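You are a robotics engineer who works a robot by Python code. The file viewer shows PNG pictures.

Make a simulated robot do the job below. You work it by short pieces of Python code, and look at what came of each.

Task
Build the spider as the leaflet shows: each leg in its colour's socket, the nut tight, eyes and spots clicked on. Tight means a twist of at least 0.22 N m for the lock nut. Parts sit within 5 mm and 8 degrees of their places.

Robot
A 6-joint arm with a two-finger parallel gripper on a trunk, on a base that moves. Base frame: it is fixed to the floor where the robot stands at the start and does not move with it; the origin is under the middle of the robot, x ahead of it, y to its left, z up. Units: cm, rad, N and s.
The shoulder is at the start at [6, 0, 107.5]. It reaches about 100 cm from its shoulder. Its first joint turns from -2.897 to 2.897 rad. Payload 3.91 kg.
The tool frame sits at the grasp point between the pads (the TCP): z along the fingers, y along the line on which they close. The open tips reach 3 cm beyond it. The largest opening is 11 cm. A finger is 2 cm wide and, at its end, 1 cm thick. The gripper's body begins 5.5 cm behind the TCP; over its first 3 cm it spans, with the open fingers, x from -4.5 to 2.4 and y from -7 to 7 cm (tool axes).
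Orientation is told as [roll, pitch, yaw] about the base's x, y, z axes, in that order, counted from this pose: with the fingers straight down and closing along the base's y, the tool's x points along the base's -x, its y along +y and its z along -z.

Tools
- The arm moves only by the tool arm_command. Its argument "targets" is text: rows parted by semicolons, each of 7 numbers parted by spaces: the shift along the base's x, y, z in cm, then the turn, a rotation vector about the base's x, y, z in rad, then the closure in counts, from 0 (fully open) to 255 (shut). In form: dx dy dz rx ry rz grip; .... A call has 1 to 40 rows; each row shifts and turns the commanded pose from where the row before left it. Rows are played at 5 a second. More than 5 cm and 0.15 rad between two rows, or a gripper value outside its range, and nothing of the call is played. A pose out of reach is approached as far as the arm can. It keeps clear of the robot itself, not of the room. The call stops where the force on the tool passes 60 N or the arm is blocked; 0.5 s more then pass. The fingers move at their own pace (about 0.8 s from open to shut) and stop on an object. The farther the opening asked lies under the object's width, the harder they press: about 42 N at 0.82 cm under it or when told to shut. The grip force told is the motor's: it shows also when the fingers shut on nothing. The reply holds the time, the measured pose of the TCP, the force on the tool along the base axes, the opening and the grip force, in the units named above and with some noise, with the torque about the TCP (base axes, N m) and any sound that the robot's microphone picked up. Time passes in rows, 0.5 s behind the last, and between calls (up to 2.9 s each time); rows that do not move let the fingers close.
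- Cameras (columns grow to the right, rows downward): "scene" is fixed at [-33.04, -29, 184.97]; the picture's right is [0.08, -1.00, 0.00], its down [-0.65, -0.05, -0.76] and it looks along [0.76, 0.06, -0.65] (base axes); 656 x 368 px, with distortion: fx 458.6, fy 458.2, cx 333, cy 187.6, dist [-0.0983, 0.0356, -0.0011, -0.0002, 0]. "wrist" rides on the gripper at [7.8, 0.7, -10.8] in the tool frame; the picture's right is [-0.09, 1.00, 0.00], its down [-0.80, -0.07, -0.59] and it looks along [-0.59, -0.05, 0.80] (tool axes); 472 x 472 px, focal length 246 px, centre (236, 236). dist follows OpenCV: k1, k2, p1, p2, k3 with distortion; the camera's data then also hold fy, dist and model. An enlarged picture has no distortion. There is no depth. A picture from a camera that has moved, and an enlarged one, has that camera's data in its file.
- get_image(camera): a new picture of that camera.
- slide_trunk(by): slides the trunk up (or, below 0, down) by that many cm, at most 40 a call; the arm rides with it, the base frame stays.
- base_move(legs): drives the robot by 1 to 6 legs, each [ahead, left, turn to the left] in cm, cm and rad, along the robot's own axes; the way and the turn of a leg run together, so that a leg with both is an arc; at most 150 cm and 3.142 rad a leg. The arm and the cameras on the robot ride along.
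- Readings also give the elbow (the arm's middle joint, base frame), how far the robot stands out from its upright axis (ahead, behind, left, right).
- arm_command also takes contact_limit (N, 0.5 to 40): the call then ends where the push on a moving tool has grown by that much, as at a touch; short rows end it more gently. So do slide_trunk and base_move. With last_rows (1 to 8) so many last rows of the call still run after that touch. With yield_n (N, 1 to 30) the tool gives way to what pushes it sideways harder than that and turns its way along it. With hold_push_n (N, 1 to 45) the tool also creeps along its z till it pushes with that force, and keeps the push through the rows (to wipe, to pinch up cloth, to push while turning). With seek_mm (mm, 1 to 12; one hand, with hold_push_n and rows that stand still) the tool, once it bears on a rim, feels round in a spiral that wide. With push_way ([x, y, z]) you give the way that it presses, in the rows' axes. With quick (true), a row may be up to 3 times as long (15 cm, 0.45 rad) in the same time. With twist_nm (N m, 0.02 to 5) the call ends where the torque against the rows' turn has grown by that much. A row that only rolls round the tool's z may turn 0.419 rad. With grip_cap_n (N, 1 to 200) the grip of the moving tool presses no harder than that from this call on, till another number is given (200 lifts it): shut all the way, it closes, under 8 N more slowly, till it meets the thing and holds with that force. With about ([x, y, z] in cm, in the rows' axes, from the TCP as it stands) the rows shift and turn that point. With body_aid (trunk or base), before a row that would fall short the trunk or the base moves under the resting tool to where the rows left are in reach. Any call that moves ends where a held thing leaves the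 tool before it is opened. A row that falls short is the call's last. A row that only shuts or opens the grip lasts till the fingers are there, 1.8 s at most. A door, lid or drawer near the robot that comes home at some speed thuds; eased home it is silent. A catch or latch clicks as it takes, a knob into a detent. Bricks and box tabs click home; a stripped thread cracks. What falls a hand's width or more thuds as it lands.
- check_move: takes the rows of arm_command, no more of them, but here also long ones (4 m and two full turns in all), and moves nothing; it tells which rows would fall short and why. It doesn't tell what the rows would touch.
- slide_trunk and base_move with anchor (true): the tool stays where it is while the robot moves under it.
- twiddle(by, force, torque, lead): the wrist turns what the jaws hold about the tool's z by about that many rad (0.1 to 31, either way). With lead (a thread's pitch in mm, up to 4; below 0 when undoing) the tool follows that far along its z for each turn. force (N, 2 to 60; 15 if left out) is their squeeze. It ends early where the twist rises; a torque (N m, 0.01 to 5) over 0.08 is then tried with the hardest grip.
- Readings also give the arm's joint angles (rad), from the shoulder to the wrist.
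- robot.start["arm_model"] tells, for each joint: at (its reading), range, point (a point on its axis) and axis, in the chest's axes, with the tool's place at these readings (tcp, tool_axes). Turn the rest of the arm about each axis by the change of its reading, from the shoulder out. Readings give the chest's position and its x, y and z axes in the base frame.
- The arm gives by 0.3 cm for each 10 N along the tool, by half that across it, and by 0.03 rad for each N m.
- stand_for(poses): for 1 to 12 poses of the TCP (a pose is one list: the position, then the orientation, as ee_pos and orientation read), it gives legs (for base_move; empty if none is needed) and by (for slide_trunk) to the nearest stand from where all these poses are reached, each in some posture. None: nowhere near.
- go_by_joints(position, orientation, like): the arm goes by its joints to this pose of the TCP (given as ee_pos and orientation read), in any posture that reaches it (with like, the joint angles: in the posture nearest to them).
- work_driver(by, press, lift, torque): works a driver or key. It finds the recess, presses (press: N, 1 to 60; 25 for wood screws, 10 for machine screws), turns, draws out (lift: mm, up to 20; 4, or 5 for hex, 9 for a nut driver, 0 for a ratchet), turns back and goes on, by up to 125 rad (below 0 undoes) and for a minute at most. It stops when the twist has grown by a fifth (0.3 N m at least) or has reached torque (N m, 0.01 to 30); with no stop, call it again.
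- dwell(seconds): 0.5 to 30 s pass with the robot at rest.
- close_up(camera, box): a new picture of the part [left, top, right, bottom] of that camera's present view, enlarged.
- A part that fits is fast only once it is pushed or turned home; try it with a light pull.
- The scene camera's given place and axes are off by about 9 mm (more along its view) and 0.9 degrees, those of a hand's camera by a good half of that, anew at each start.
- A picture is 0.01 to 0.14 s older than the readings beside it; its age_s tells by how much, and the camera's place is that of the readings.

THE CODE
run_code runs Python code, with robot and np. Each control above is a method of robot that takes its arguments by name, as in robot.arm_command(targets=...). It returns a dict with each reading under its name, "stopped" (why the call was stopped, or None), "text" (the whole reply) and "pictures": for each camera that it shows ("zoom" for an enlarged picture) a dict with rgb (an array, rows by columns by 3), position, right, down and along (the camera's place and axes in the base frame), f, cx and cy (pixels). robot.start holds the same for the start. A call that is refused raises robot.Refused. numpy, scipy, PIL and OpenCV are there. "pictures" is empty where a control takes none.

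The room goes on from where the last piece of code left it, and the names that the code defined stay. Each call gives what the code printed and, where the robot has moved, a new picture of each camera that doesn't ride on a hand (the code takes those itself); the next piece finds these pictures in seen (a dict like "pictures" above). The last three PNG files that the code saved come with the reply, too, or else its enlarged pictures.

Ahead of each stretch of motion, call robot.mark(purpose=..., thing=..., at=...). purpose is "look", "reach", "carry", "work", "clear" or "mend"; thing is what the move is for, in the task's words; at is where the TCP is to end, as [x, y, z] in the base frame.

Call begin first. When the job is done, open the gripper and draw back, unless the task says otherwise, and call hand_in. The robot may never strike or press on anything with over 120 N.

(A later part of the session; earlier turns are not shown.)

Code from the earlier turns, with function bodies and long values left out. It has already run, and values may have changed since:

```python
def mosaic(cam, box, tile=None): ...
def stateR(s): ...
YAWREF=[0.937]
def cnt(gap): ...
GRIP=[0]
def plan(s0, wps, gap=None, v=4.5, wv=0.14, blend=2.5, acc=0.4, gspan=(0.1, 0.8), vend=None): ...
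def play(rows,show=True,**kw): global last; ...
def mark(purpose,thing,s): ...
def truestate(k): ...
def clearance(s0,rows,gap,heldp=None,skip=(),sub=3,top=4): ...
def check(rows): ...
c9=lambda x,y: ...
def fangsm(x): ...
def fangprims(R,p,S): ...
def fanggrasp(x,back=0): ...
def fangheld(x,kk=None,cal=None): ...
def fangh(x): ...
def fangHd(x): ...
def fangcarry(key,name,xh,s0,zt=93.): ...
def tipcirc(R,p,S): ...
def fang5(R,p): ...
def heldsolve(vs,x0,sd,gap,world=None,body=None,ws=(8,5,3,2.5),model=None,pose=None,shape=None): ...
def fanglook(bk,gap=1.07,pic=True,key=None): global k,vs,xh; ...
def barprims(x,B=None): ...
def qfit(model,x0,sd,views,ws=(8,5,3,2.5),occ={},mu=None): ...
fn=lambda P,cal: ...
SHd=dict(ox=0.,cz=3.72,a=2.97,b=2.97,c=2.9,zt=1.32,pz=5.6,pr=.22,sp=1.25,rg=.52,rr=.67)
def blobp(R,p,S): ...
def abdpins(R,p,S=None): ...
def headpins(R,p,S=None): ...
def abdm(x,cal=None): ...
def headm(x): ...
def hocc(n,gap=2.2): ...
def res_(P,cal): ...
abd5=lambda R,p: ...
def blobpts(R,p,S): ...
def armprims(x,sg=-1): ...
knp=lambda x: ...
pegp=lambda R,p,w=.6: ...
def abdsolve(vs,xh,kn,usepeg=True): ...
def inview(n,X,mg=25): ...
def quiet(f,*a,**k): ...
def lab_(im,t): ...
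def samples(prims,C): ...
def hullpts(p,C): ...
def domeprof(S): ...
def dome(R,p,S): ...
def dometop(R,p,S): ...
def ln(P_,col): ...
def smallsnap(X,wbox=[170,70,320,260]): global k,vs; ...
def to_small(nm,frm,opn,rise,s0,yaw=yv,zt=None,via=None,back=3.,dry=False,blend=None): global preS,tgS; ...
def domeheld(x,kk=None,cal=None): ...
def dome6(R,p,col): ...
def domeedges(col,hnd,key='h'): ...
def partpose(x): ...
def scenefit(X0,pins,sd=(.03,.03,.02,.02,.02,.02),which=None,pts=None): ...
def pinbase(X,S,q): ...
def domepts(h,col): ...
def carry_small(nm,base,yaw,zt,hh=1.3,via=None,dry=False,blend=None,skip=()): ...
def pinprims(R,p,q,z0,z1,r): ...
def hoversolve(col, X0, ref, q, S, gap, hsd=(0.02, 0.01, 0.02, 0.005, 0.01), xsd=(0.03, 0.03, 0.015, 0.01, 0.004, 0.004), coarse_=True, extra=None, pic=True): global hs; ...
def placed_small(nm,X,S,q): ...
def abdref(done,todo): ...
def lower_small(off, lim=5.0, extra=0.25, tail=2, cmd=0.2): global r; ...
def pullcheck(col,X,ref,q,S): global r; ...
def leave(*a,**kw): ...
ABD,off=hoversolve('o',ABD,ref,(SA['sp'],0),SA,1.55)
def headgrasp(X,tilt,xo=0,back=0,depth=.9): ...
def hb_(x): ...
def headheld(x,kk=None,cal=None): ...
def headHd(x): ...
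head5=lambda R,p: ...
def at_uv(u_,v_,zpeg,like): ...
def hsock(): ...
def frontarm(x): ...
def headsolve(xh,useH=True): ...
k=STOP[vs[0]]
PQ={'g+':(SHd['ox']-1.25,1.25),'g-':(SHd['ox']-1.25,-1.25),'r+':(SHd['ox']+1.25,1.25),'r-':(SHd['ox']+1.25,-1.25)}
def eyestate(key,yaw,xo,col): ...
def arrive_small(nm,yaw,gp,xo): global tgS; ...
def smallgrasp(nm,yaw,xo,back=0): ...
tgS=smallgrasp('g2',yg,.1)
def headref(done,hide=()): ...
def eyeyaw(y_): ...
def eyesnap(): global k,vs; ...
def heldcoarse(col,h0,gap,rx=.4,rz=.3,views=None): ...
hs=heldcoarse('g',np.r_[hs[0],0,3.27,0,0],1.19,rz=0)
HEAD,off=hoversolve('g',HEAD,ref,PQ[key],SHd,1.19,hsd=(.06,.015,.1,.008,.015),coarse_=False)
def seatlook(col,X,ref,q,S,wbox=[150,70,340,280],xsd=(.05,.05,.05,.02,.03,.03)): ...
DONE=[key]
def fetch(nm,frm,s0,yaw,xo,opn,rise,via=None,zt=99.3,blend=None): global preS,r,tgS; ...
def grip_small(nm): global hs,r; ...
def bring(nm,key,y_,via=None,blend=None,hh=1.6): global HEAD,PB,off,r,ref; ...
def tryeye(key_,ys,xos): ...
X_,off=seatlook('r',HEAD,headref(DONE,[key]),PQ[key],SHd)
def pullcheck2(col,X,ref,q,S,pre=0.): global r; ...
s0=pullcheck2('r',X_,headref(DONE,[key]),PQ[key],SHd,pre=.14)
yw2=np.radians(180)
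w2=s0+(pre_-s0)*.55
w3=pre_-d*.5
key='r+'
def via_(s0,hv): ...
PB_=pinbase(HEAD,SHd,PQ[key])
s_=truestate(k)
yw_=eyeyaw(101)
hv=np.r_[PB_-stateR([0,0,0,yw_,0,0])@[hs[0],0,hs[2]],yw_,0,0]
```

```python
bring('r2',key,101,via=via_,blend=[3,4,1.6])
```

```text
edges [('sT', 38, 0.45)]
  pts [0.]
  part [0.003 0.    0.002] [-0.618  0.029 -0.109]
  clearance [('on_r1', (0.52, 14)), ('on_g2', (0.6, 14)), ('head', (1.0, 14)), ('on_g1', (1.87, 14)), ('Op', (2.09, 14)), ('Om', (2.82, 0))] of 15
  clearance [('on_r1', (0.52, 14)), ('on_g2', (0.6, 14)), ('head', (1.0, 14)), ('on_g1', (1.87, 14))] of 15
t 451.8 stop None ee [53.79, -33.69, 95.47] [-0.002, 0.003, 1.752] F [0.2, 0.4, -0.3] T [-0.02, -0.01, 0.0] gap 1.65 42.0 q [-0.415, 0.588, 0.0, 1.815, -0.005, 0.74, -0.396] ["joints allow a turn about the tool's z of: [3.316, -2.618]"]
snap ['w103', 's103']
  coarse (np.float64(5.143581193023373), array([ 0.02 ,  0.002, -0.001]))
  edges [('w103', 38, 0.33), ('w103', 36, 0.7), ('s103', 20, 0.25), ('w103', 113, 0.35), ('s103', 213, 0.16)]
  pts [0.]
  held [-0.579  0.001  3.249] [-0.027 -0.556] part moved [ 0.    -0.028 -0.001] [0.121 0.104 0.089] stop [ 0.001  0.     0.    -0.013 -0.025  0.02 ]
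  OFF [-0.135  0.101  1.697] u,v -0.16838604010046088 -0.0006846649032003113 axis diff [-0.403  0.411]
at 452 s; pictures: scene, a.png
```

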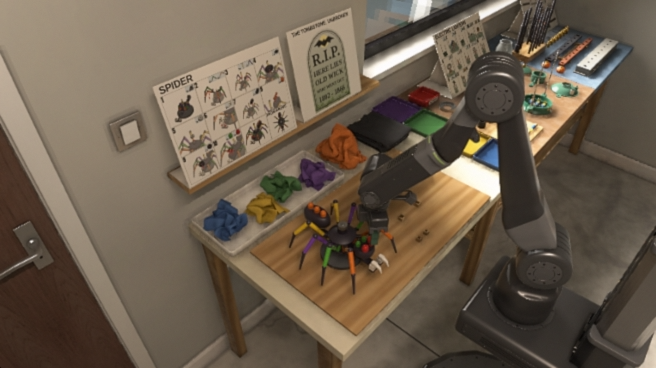

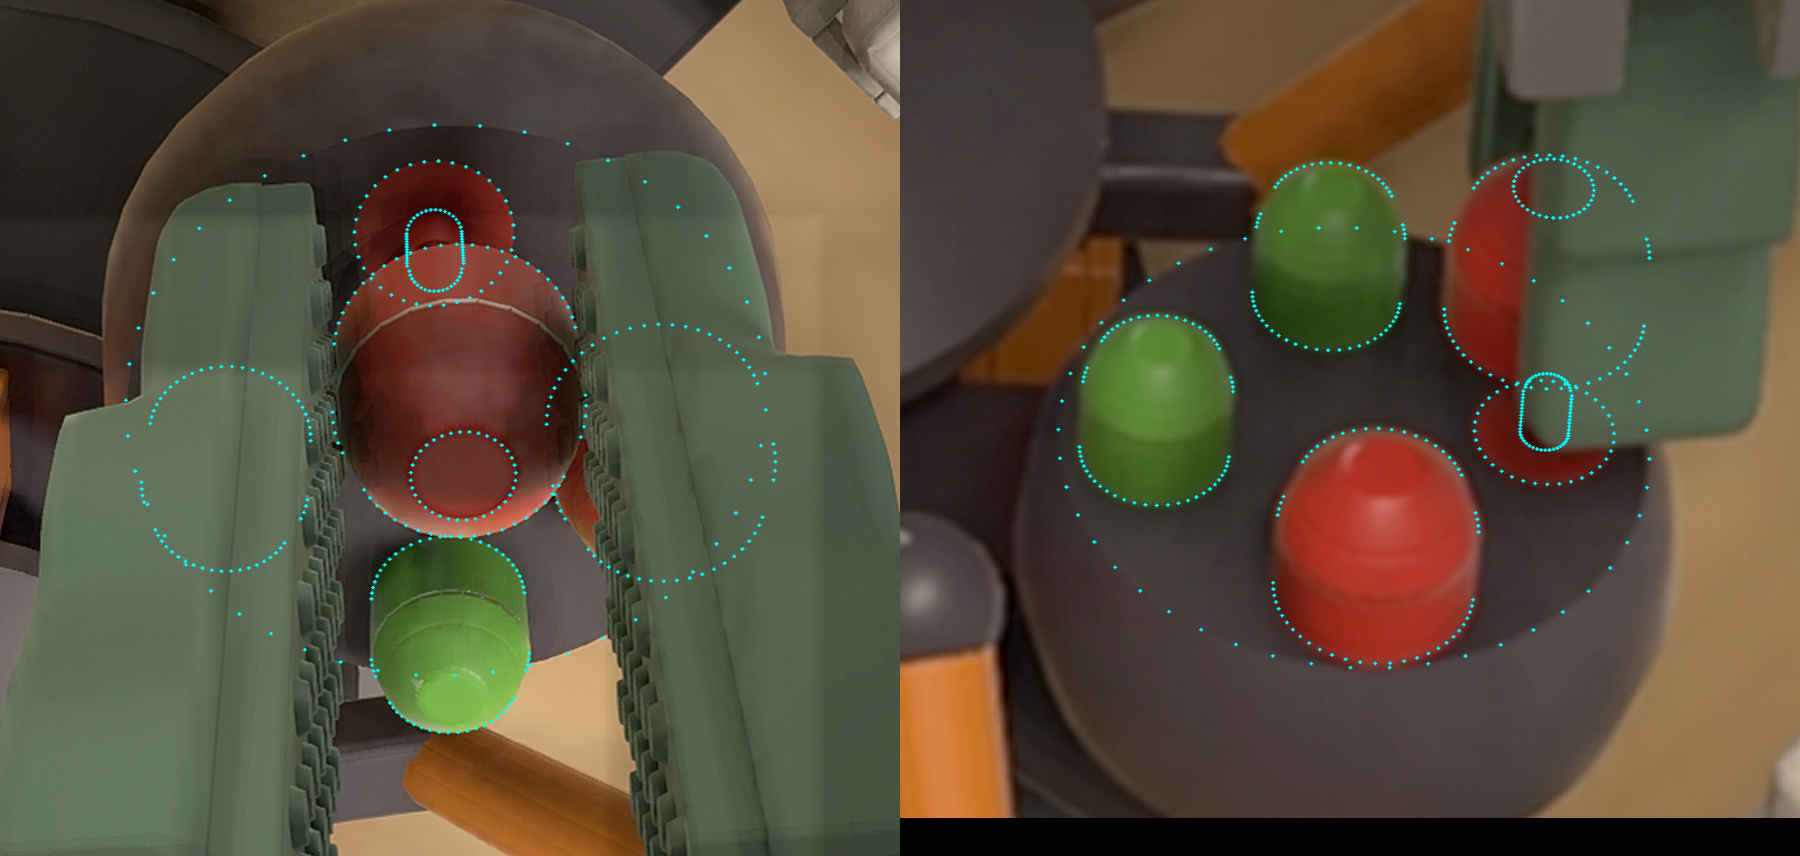

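```python
mark('work','red eye',truestate(k)-[*off,0,0,0])
r=lower_small(off,cmd=-.17,extra=.2)
X_,off=seatlook('r',HEAD,headref(DONE,[key]),PQ[key],SHd)
```

```text
shift [ 0.137 -0.102  0.   ]
t 454.7 stop None ee [53.83, -33.87, 93.84] [-0.002, 0.001, 1.754] F [-0.6, -0.7, 3.2] T [0.0, 0.03, 0.0] gap 1.65 41.7 q [-0.41, 0.625, 0.0, 1.826, -0.005, 0.689, -0.403] ['mean force: [0.07, -0.76, 2.68]', "joints allow a turn about the tool's z of: [3.316, -2.618]", 'heard: snap']
snap ['w104', 's104']
  coarse (np.float64(5.311077530403526), array([0.014, 0.066, 0.048]))
  edges [('w104', 39, 0.22), ('w104', 36, 0.8), ('s104', 20, 0.37), ('w104', 56, 0.22), ('s104', 191, 0.16)]
  pts [0.]
  held [-0.565  0.002  3.216] [-0.075 -0.267] part moved [-0.008 -0.054  0.03 ] [0.032 0.182 0.239] stop [ 0.    -0.    -0.    -0.038 -0.036 -0.088]
  OFF [-0.006  0.014 -0.03 ] u,v -0.013261557208439146 0.007371383710034947 axis diff [-0.177 -0.236]
  hand moved [ 0.116 -0.106 -1.721]
at 455 s; pictures: scene, a.png
```

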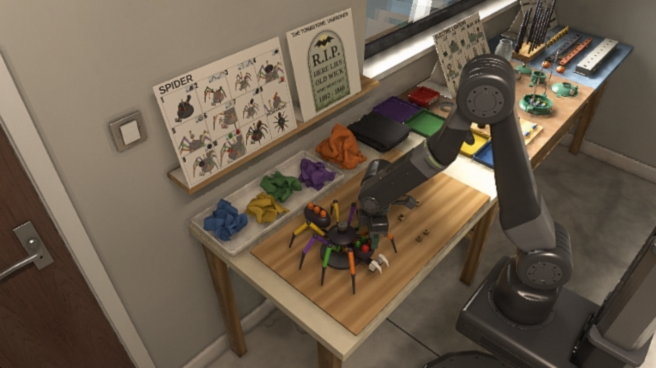

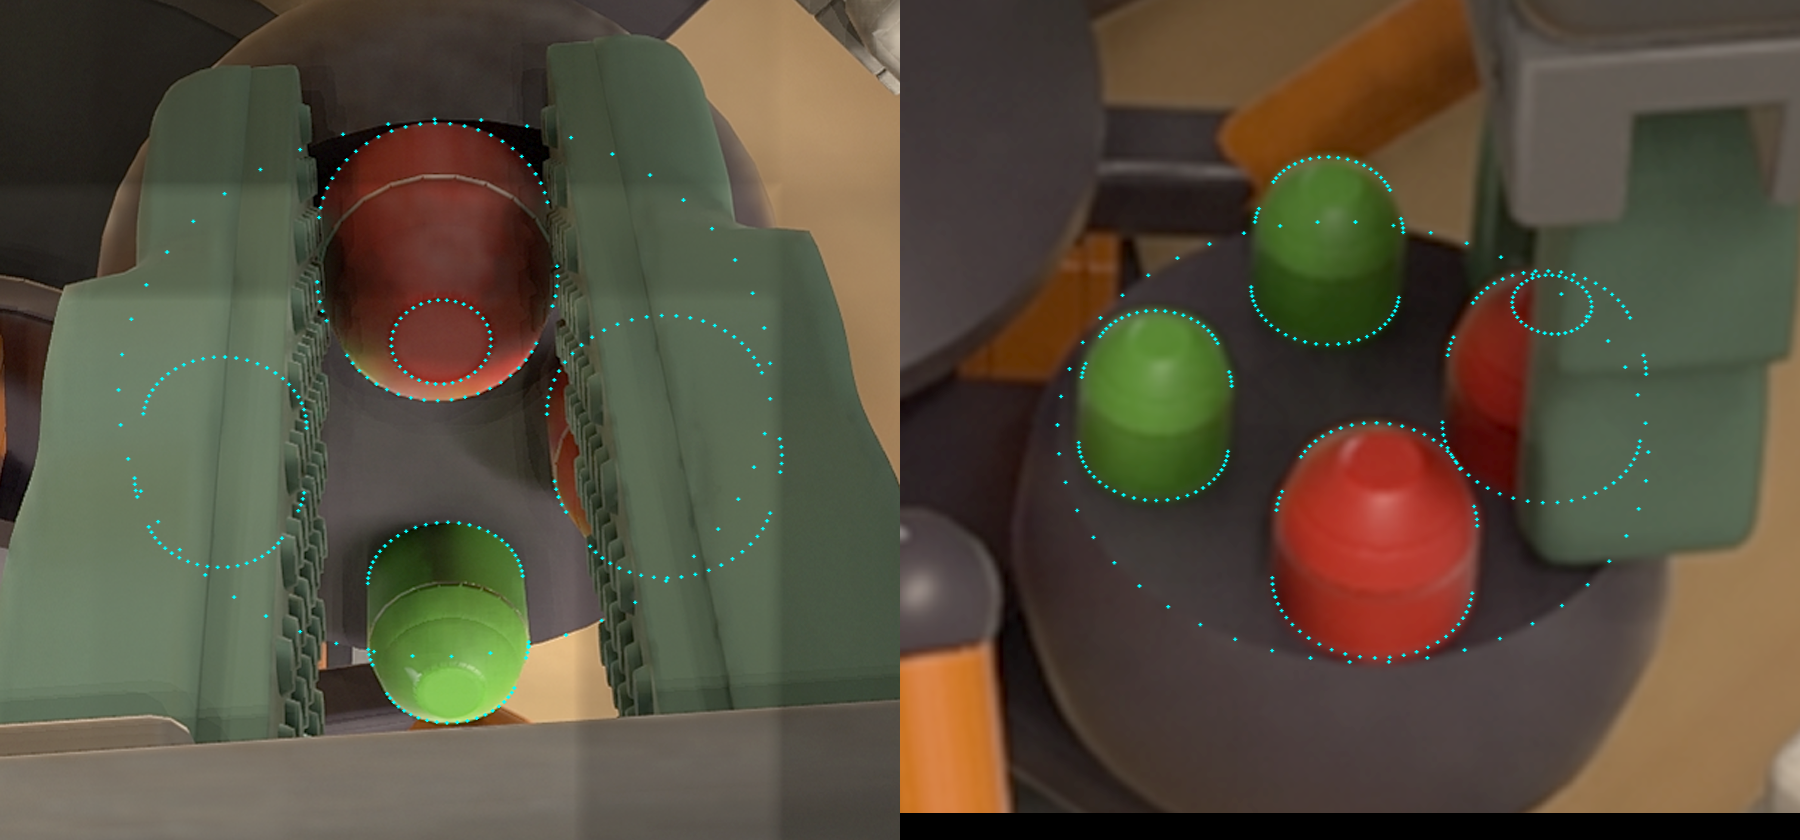

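```python
s0=pullcheck2('r',X_,headref(DONE,[key]),PQ[key],SHd,pre=.08)
DONE.append(key); placed_small('r2',HEAD,SHd,PQ[key]); print(s0,np.degrees(s0[3:]),YAWREF)
```

```text
t 455.4 stop None ee [53.82, -33.96, 93.94] [-0.002, 0.003, 1.754] F [0.2, 0.1, -0.8] T [0.04, -0.01, -0.01] gap 1.65 41.6 q [-0.412, 0.621, 0.0, 1.826, -0.007, 0.693, -0.4] ["joints allow a turn about the tool's z of: [3.316, -2.618]"]
  part rose 0.121 hand rose 0.12 gap under cap -0.02
t 456.0 stop None ee [53.82, -33.94, 93.99] [-0.003, 0.003, 1.754] F [1.3, 0.1, 0.4] T [0.06, -0.05, 0.0] gap 1.65 41.6 q [-0.414, 0.623, 0.0, 1.827, -0.009, 0.689, -0.396] ["joints allow a turn about the tool's z of: [3.316, -2.618]"]
[ 53.801 -33.913  93.781   1.754  -0.001  -0.003] [100.498  -0.079  -0.15 ] [np.float64(1.7577555392685564)]
at 456 s; pictures: scene, a.png
```

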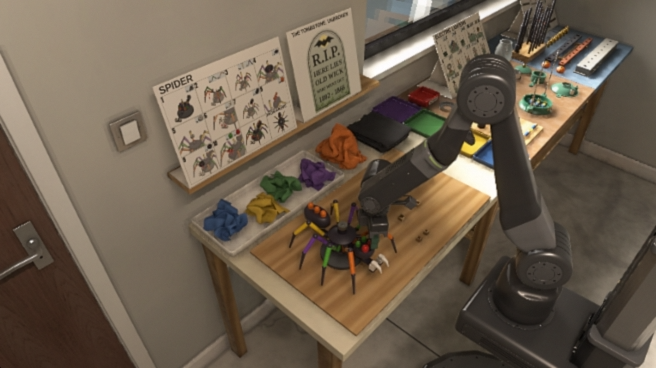

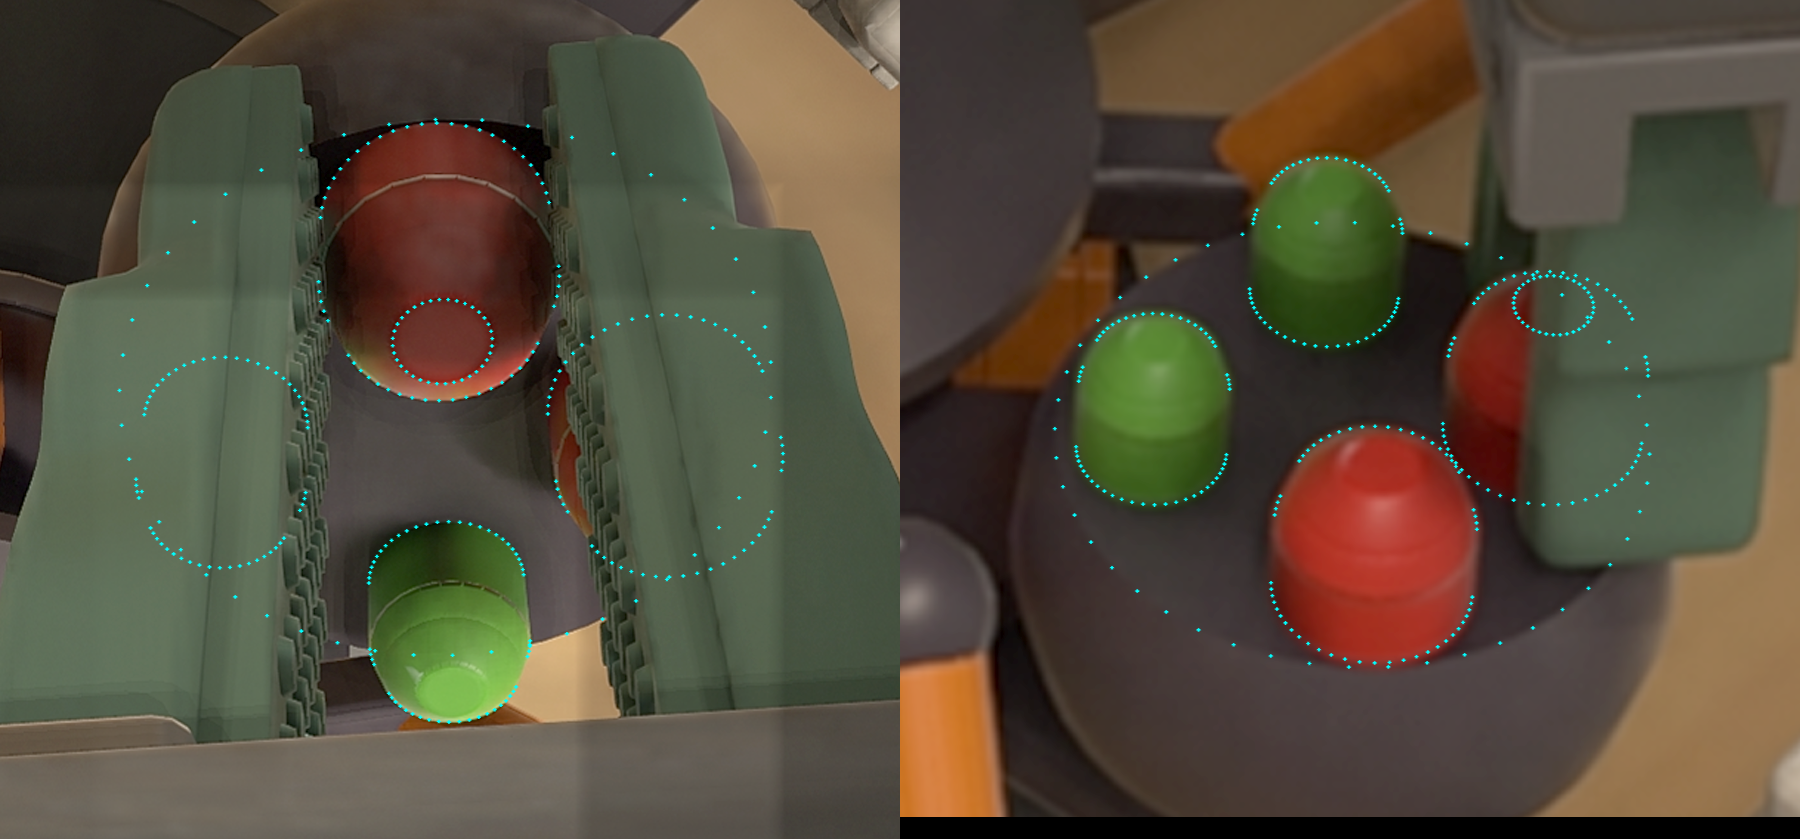

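```python
end=np.r_[55.,-38.,113.,s0[3],0,0]; g=GRIP[0]; GRIP[0]=cnt(2.4)
rows=plan(s0,[s0+[0,0,8,0,0,0],end],11.,blend=[3],gspan=(0.35,.8),vend=.3); GRIP[0]=g
z=0
for rw in rows:
    rw[6]=cnt(2.4) if z<6.5 else 0; z+=rw[2]
print(np.round(rows,2)); clearance(s0,rows[:3],2.4,skip=['head']); check(rows)
mark('clear','red eye',end)
play([[0,0,0,0,0,0,cnt(2.4)]],show=False)
r=play(rows)
```

```text
[[  0.     0.     1.59   0.     0.     0.   199.  ]
 [  0.     0.     3.19   0.     0.     0.   199.  ]
 [  0.12  -0.42   3.95   0.     0.    -0.   199.  ]
 [  0.36  -1.23   3.77   0.     0.    -0.     0.  ]
 [  0.36  -1.22   3.35   0.     0.    -0.     0.  ]
 [  0.24  -0.81   2.24   0.     0.    -0.     0.  ]
 [  0.12  -0.41   1.12   0.     0.    -0.     0.  ]]
  clearance [('on_r2', (0.25, 0)), ('on_r1', (0.52, 0)), ('on_g2', (0.6, 0)), ('Op', (1.17, 0))] of 3
t 458.8 stop None ee [55.03, -37.96, 113.02] [0.0, -0.003, 1.754] F [0.0, -0.6, 0.0] T [0.0, 0.02, -0.01] gap 10.98 0.1 q [-0.353, 0.223, 0.0, 1.691, 0.0, 1.223, -0.464] ["joints allow a turn about the tool's z of: [3.491, -2.443]"]
at 459 s; pictures: scene
```

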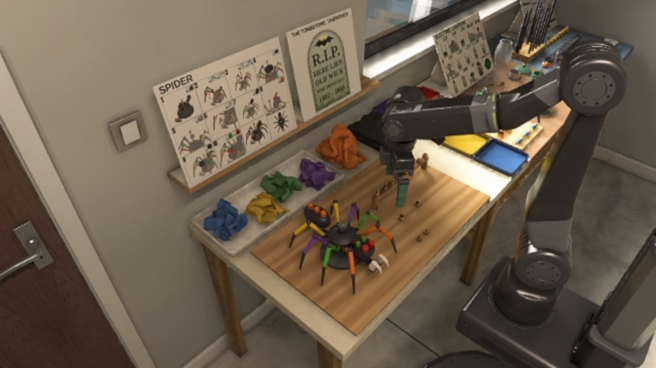

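```python
from PIL import Image
a=mosaic('scene',[275,180,415,310]); Image.fromarray(np.clip(a['rgb'],0,255).astype('uint8')).save('a.png') if 'rgb' in a else print(a.keys())
b=robot.close_up(camera='wrist',box=[60,0,412,300])['pictures']['zoom']['rgb']; Image.fromarray(b).resize((b.shape[1]*2,b.shape[0]*2),Image.LANCZOS).save('b.png')
c=mosaic('scene',[150,35,305,185]); Image.fromarray(np.clip(c['rgb'],0,255).astype('uint8')).save('c.png')
H2=scenefit(HEAD,headref(DONE),sd=(.2,.2,.2,.1,.05,.05)); print(H2,np.degrees(H2[3:]),ABD)
```

```text
edges [('sT', 250, 0.15)]
  pts [0.]
  part [-0.015 -0.    -0.039] [-0.084 -0.15  -0.242]
[ 53.444 -31.642  85.454  -2.209   0.001  -0.004] [-126.55     0.076   -0.226] [ 64.065 -17.313  85.46   -2.231   0.007  -0.003]
at 459 s; pictures: a.png, b.png, c.png
```

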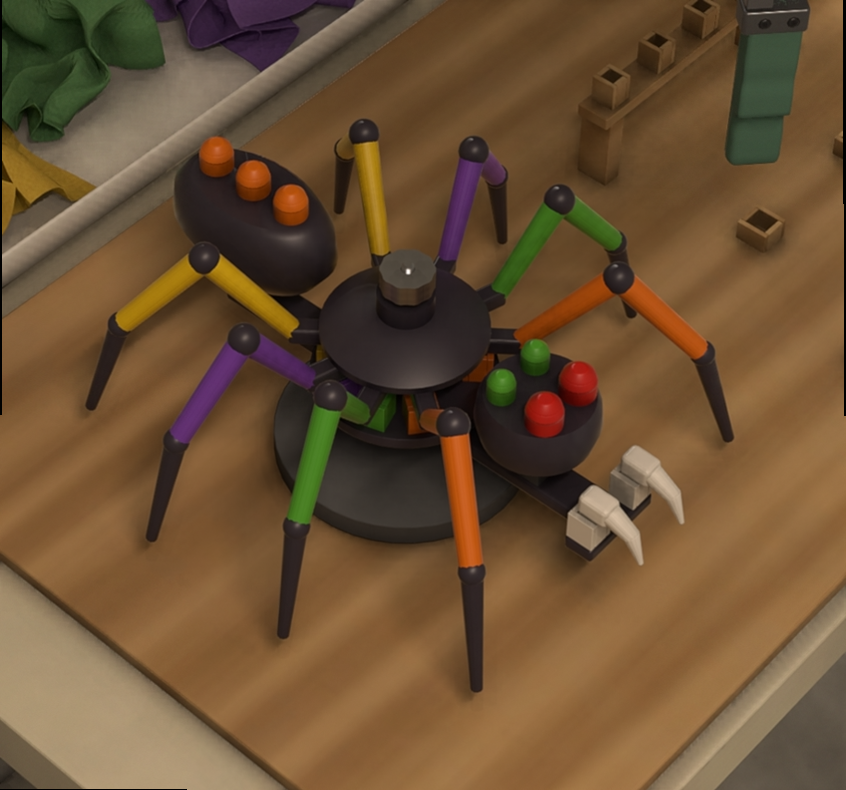

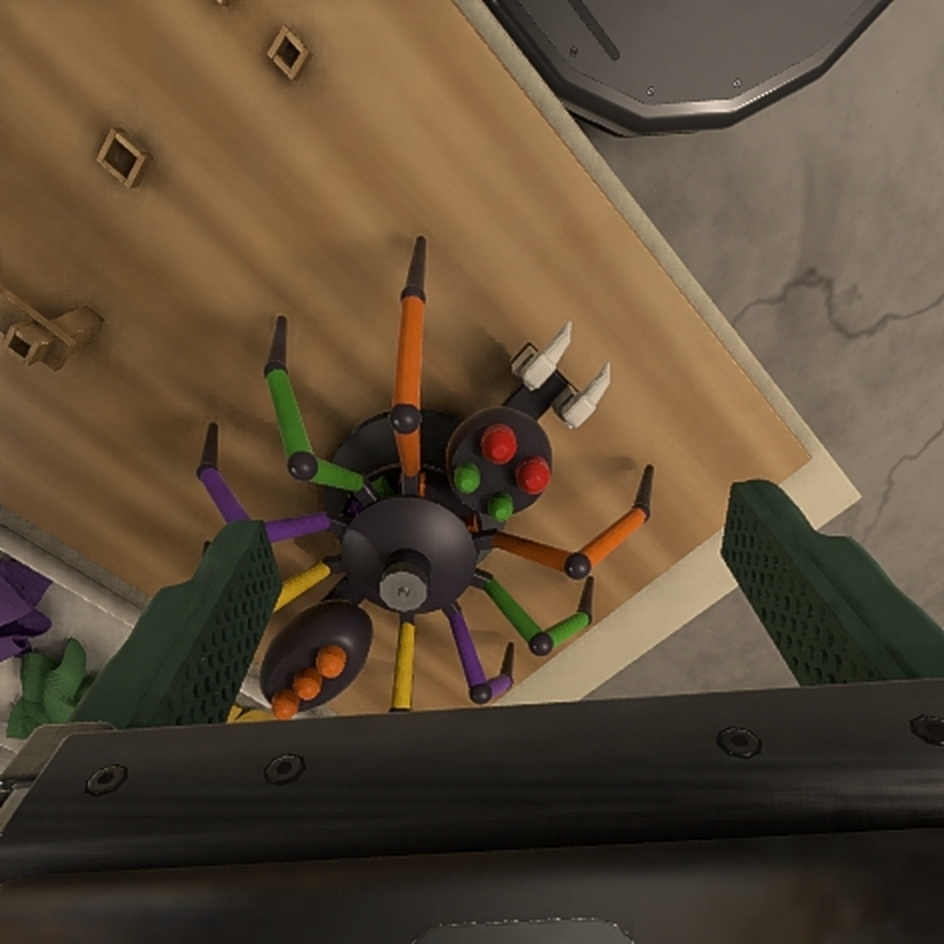

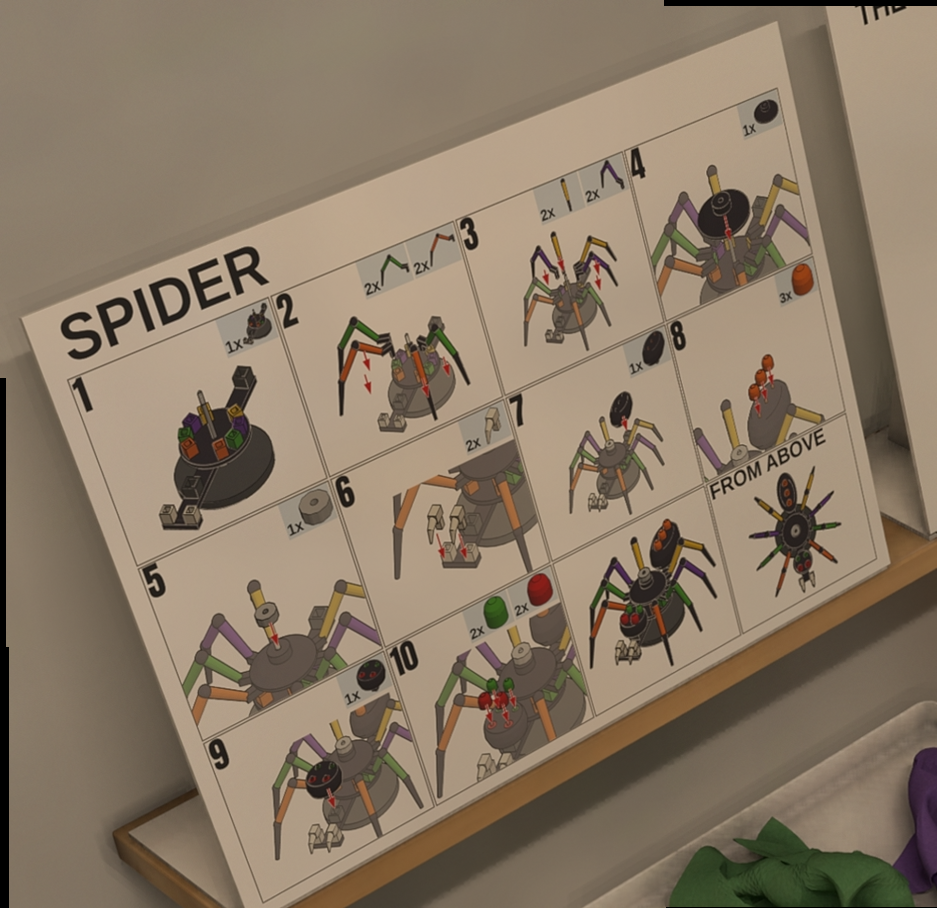

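```python
z1=robot.close_up(camera='wrist',box=[200,95,290,185])['pictures']['zoom']['rgb']
z2=robot.close_up(camera='scene',box=[340,230,400,280])['pictures']['zoom']['rgb']
Image.fromarray(z1).resize((z1.shape[1]*2,z1.shape[0]*2),Image.LANCZOS).save('a.png'); Image.fromarray(z2).resize((z2.shape[1]*2,z2.shape[0]*2),Image.LANCZOS).save('b.png')
st=robot.start['pictures']['scene']['rgb']; nw=robot.get_image(camera='scene')['pictures']['scene']['rgb']
Image.fromarray(np.concatenate([st,nw],0)).resize((1312,1472),Image.LANCZOS).save('c.png')
```

```text
at 459 s; pictures: a.png, b.png, c.png
```

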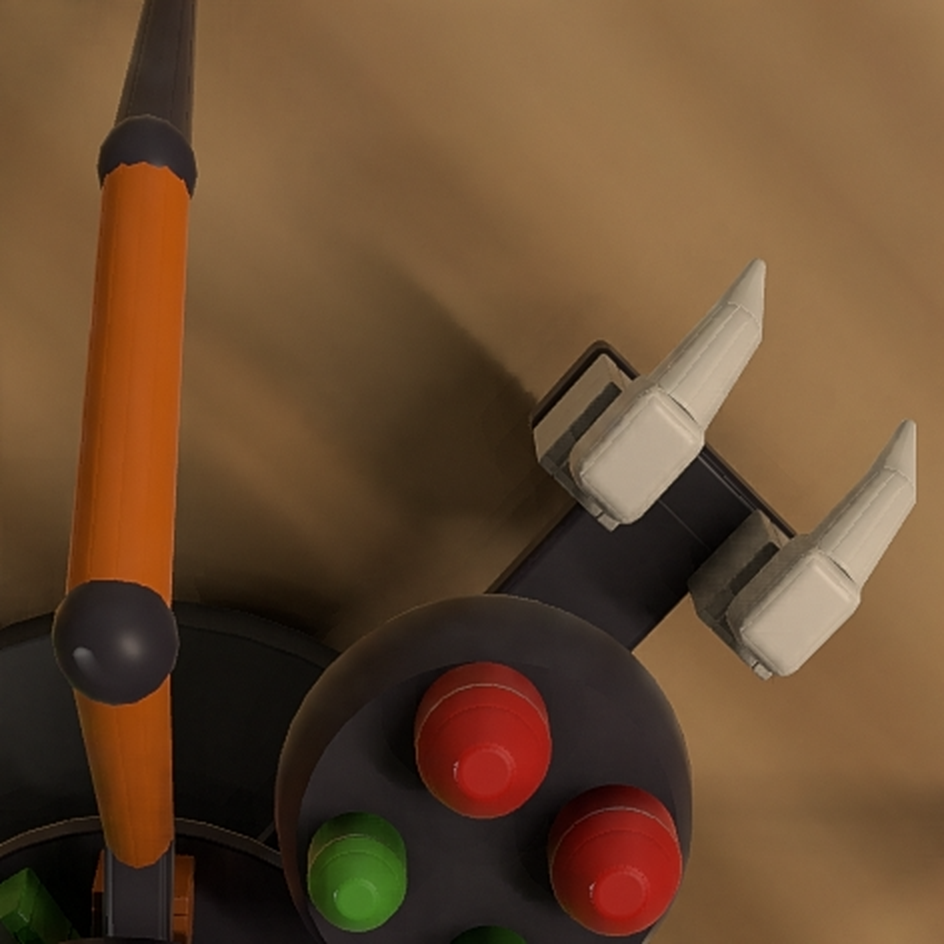

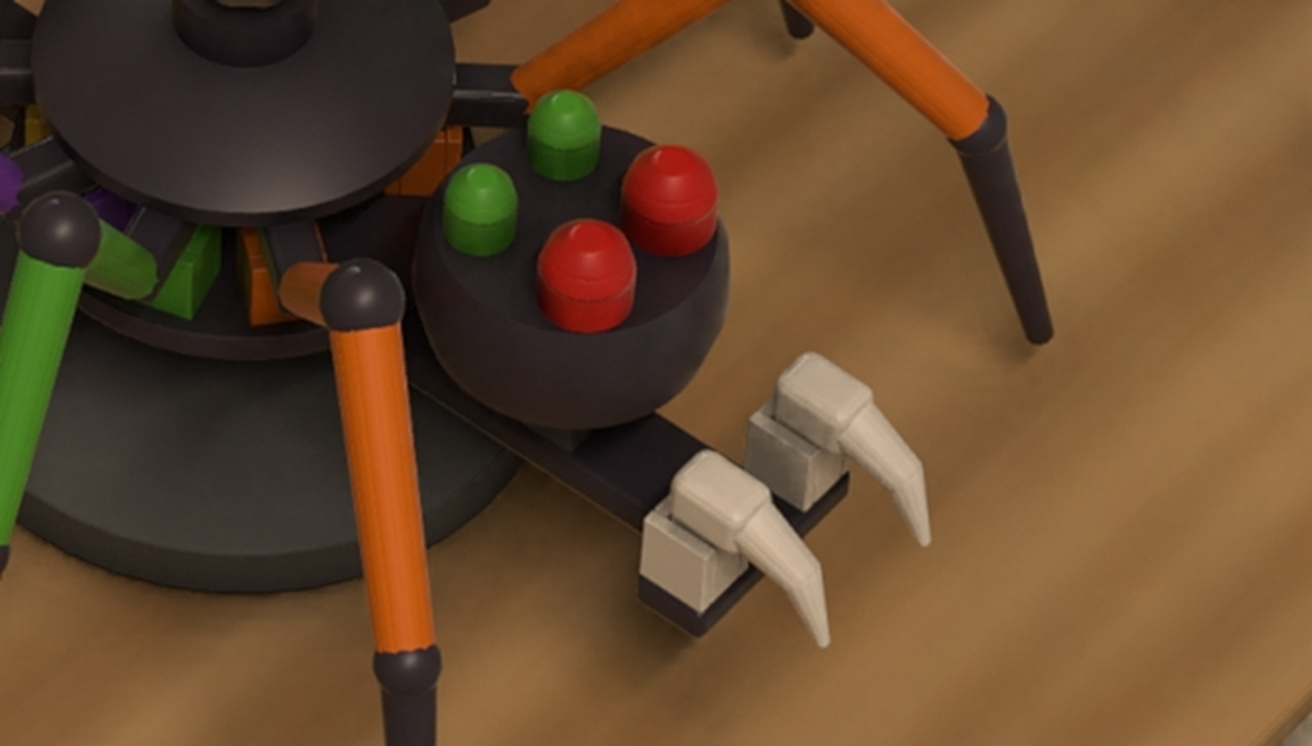

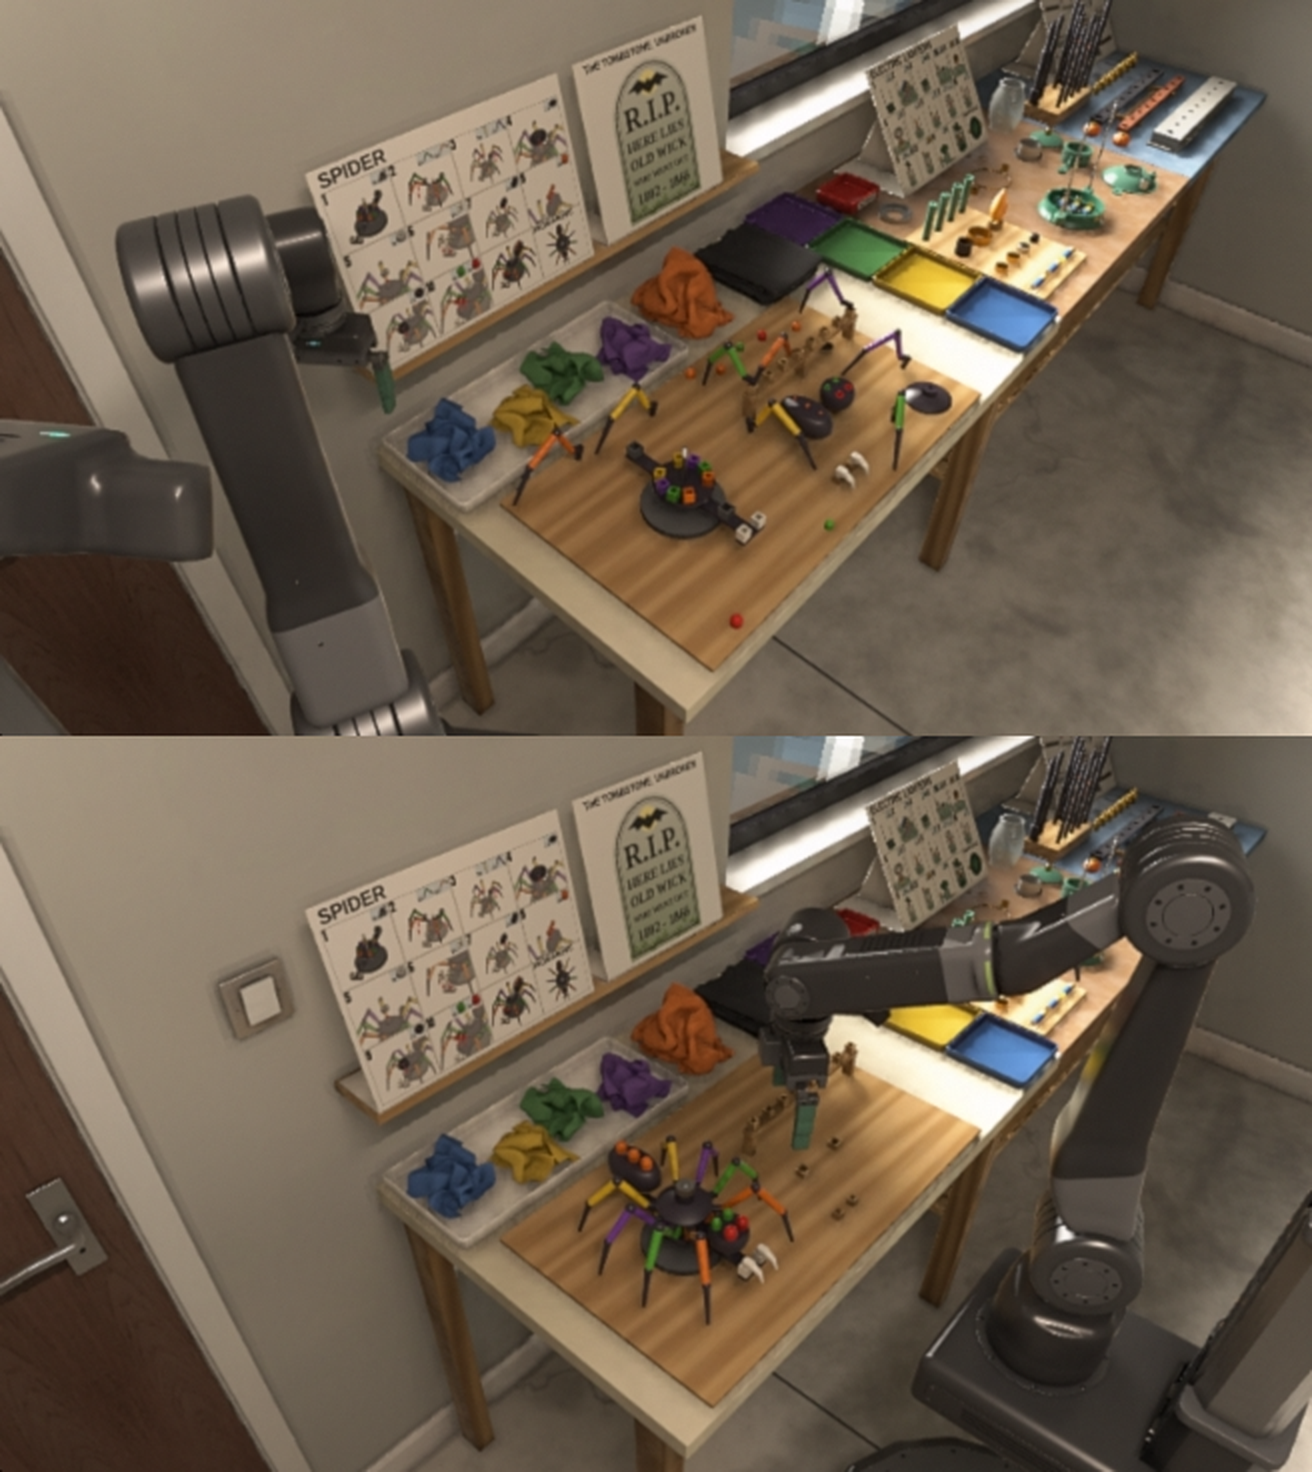

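Request:
hand_in()

```text
Handed in.
```

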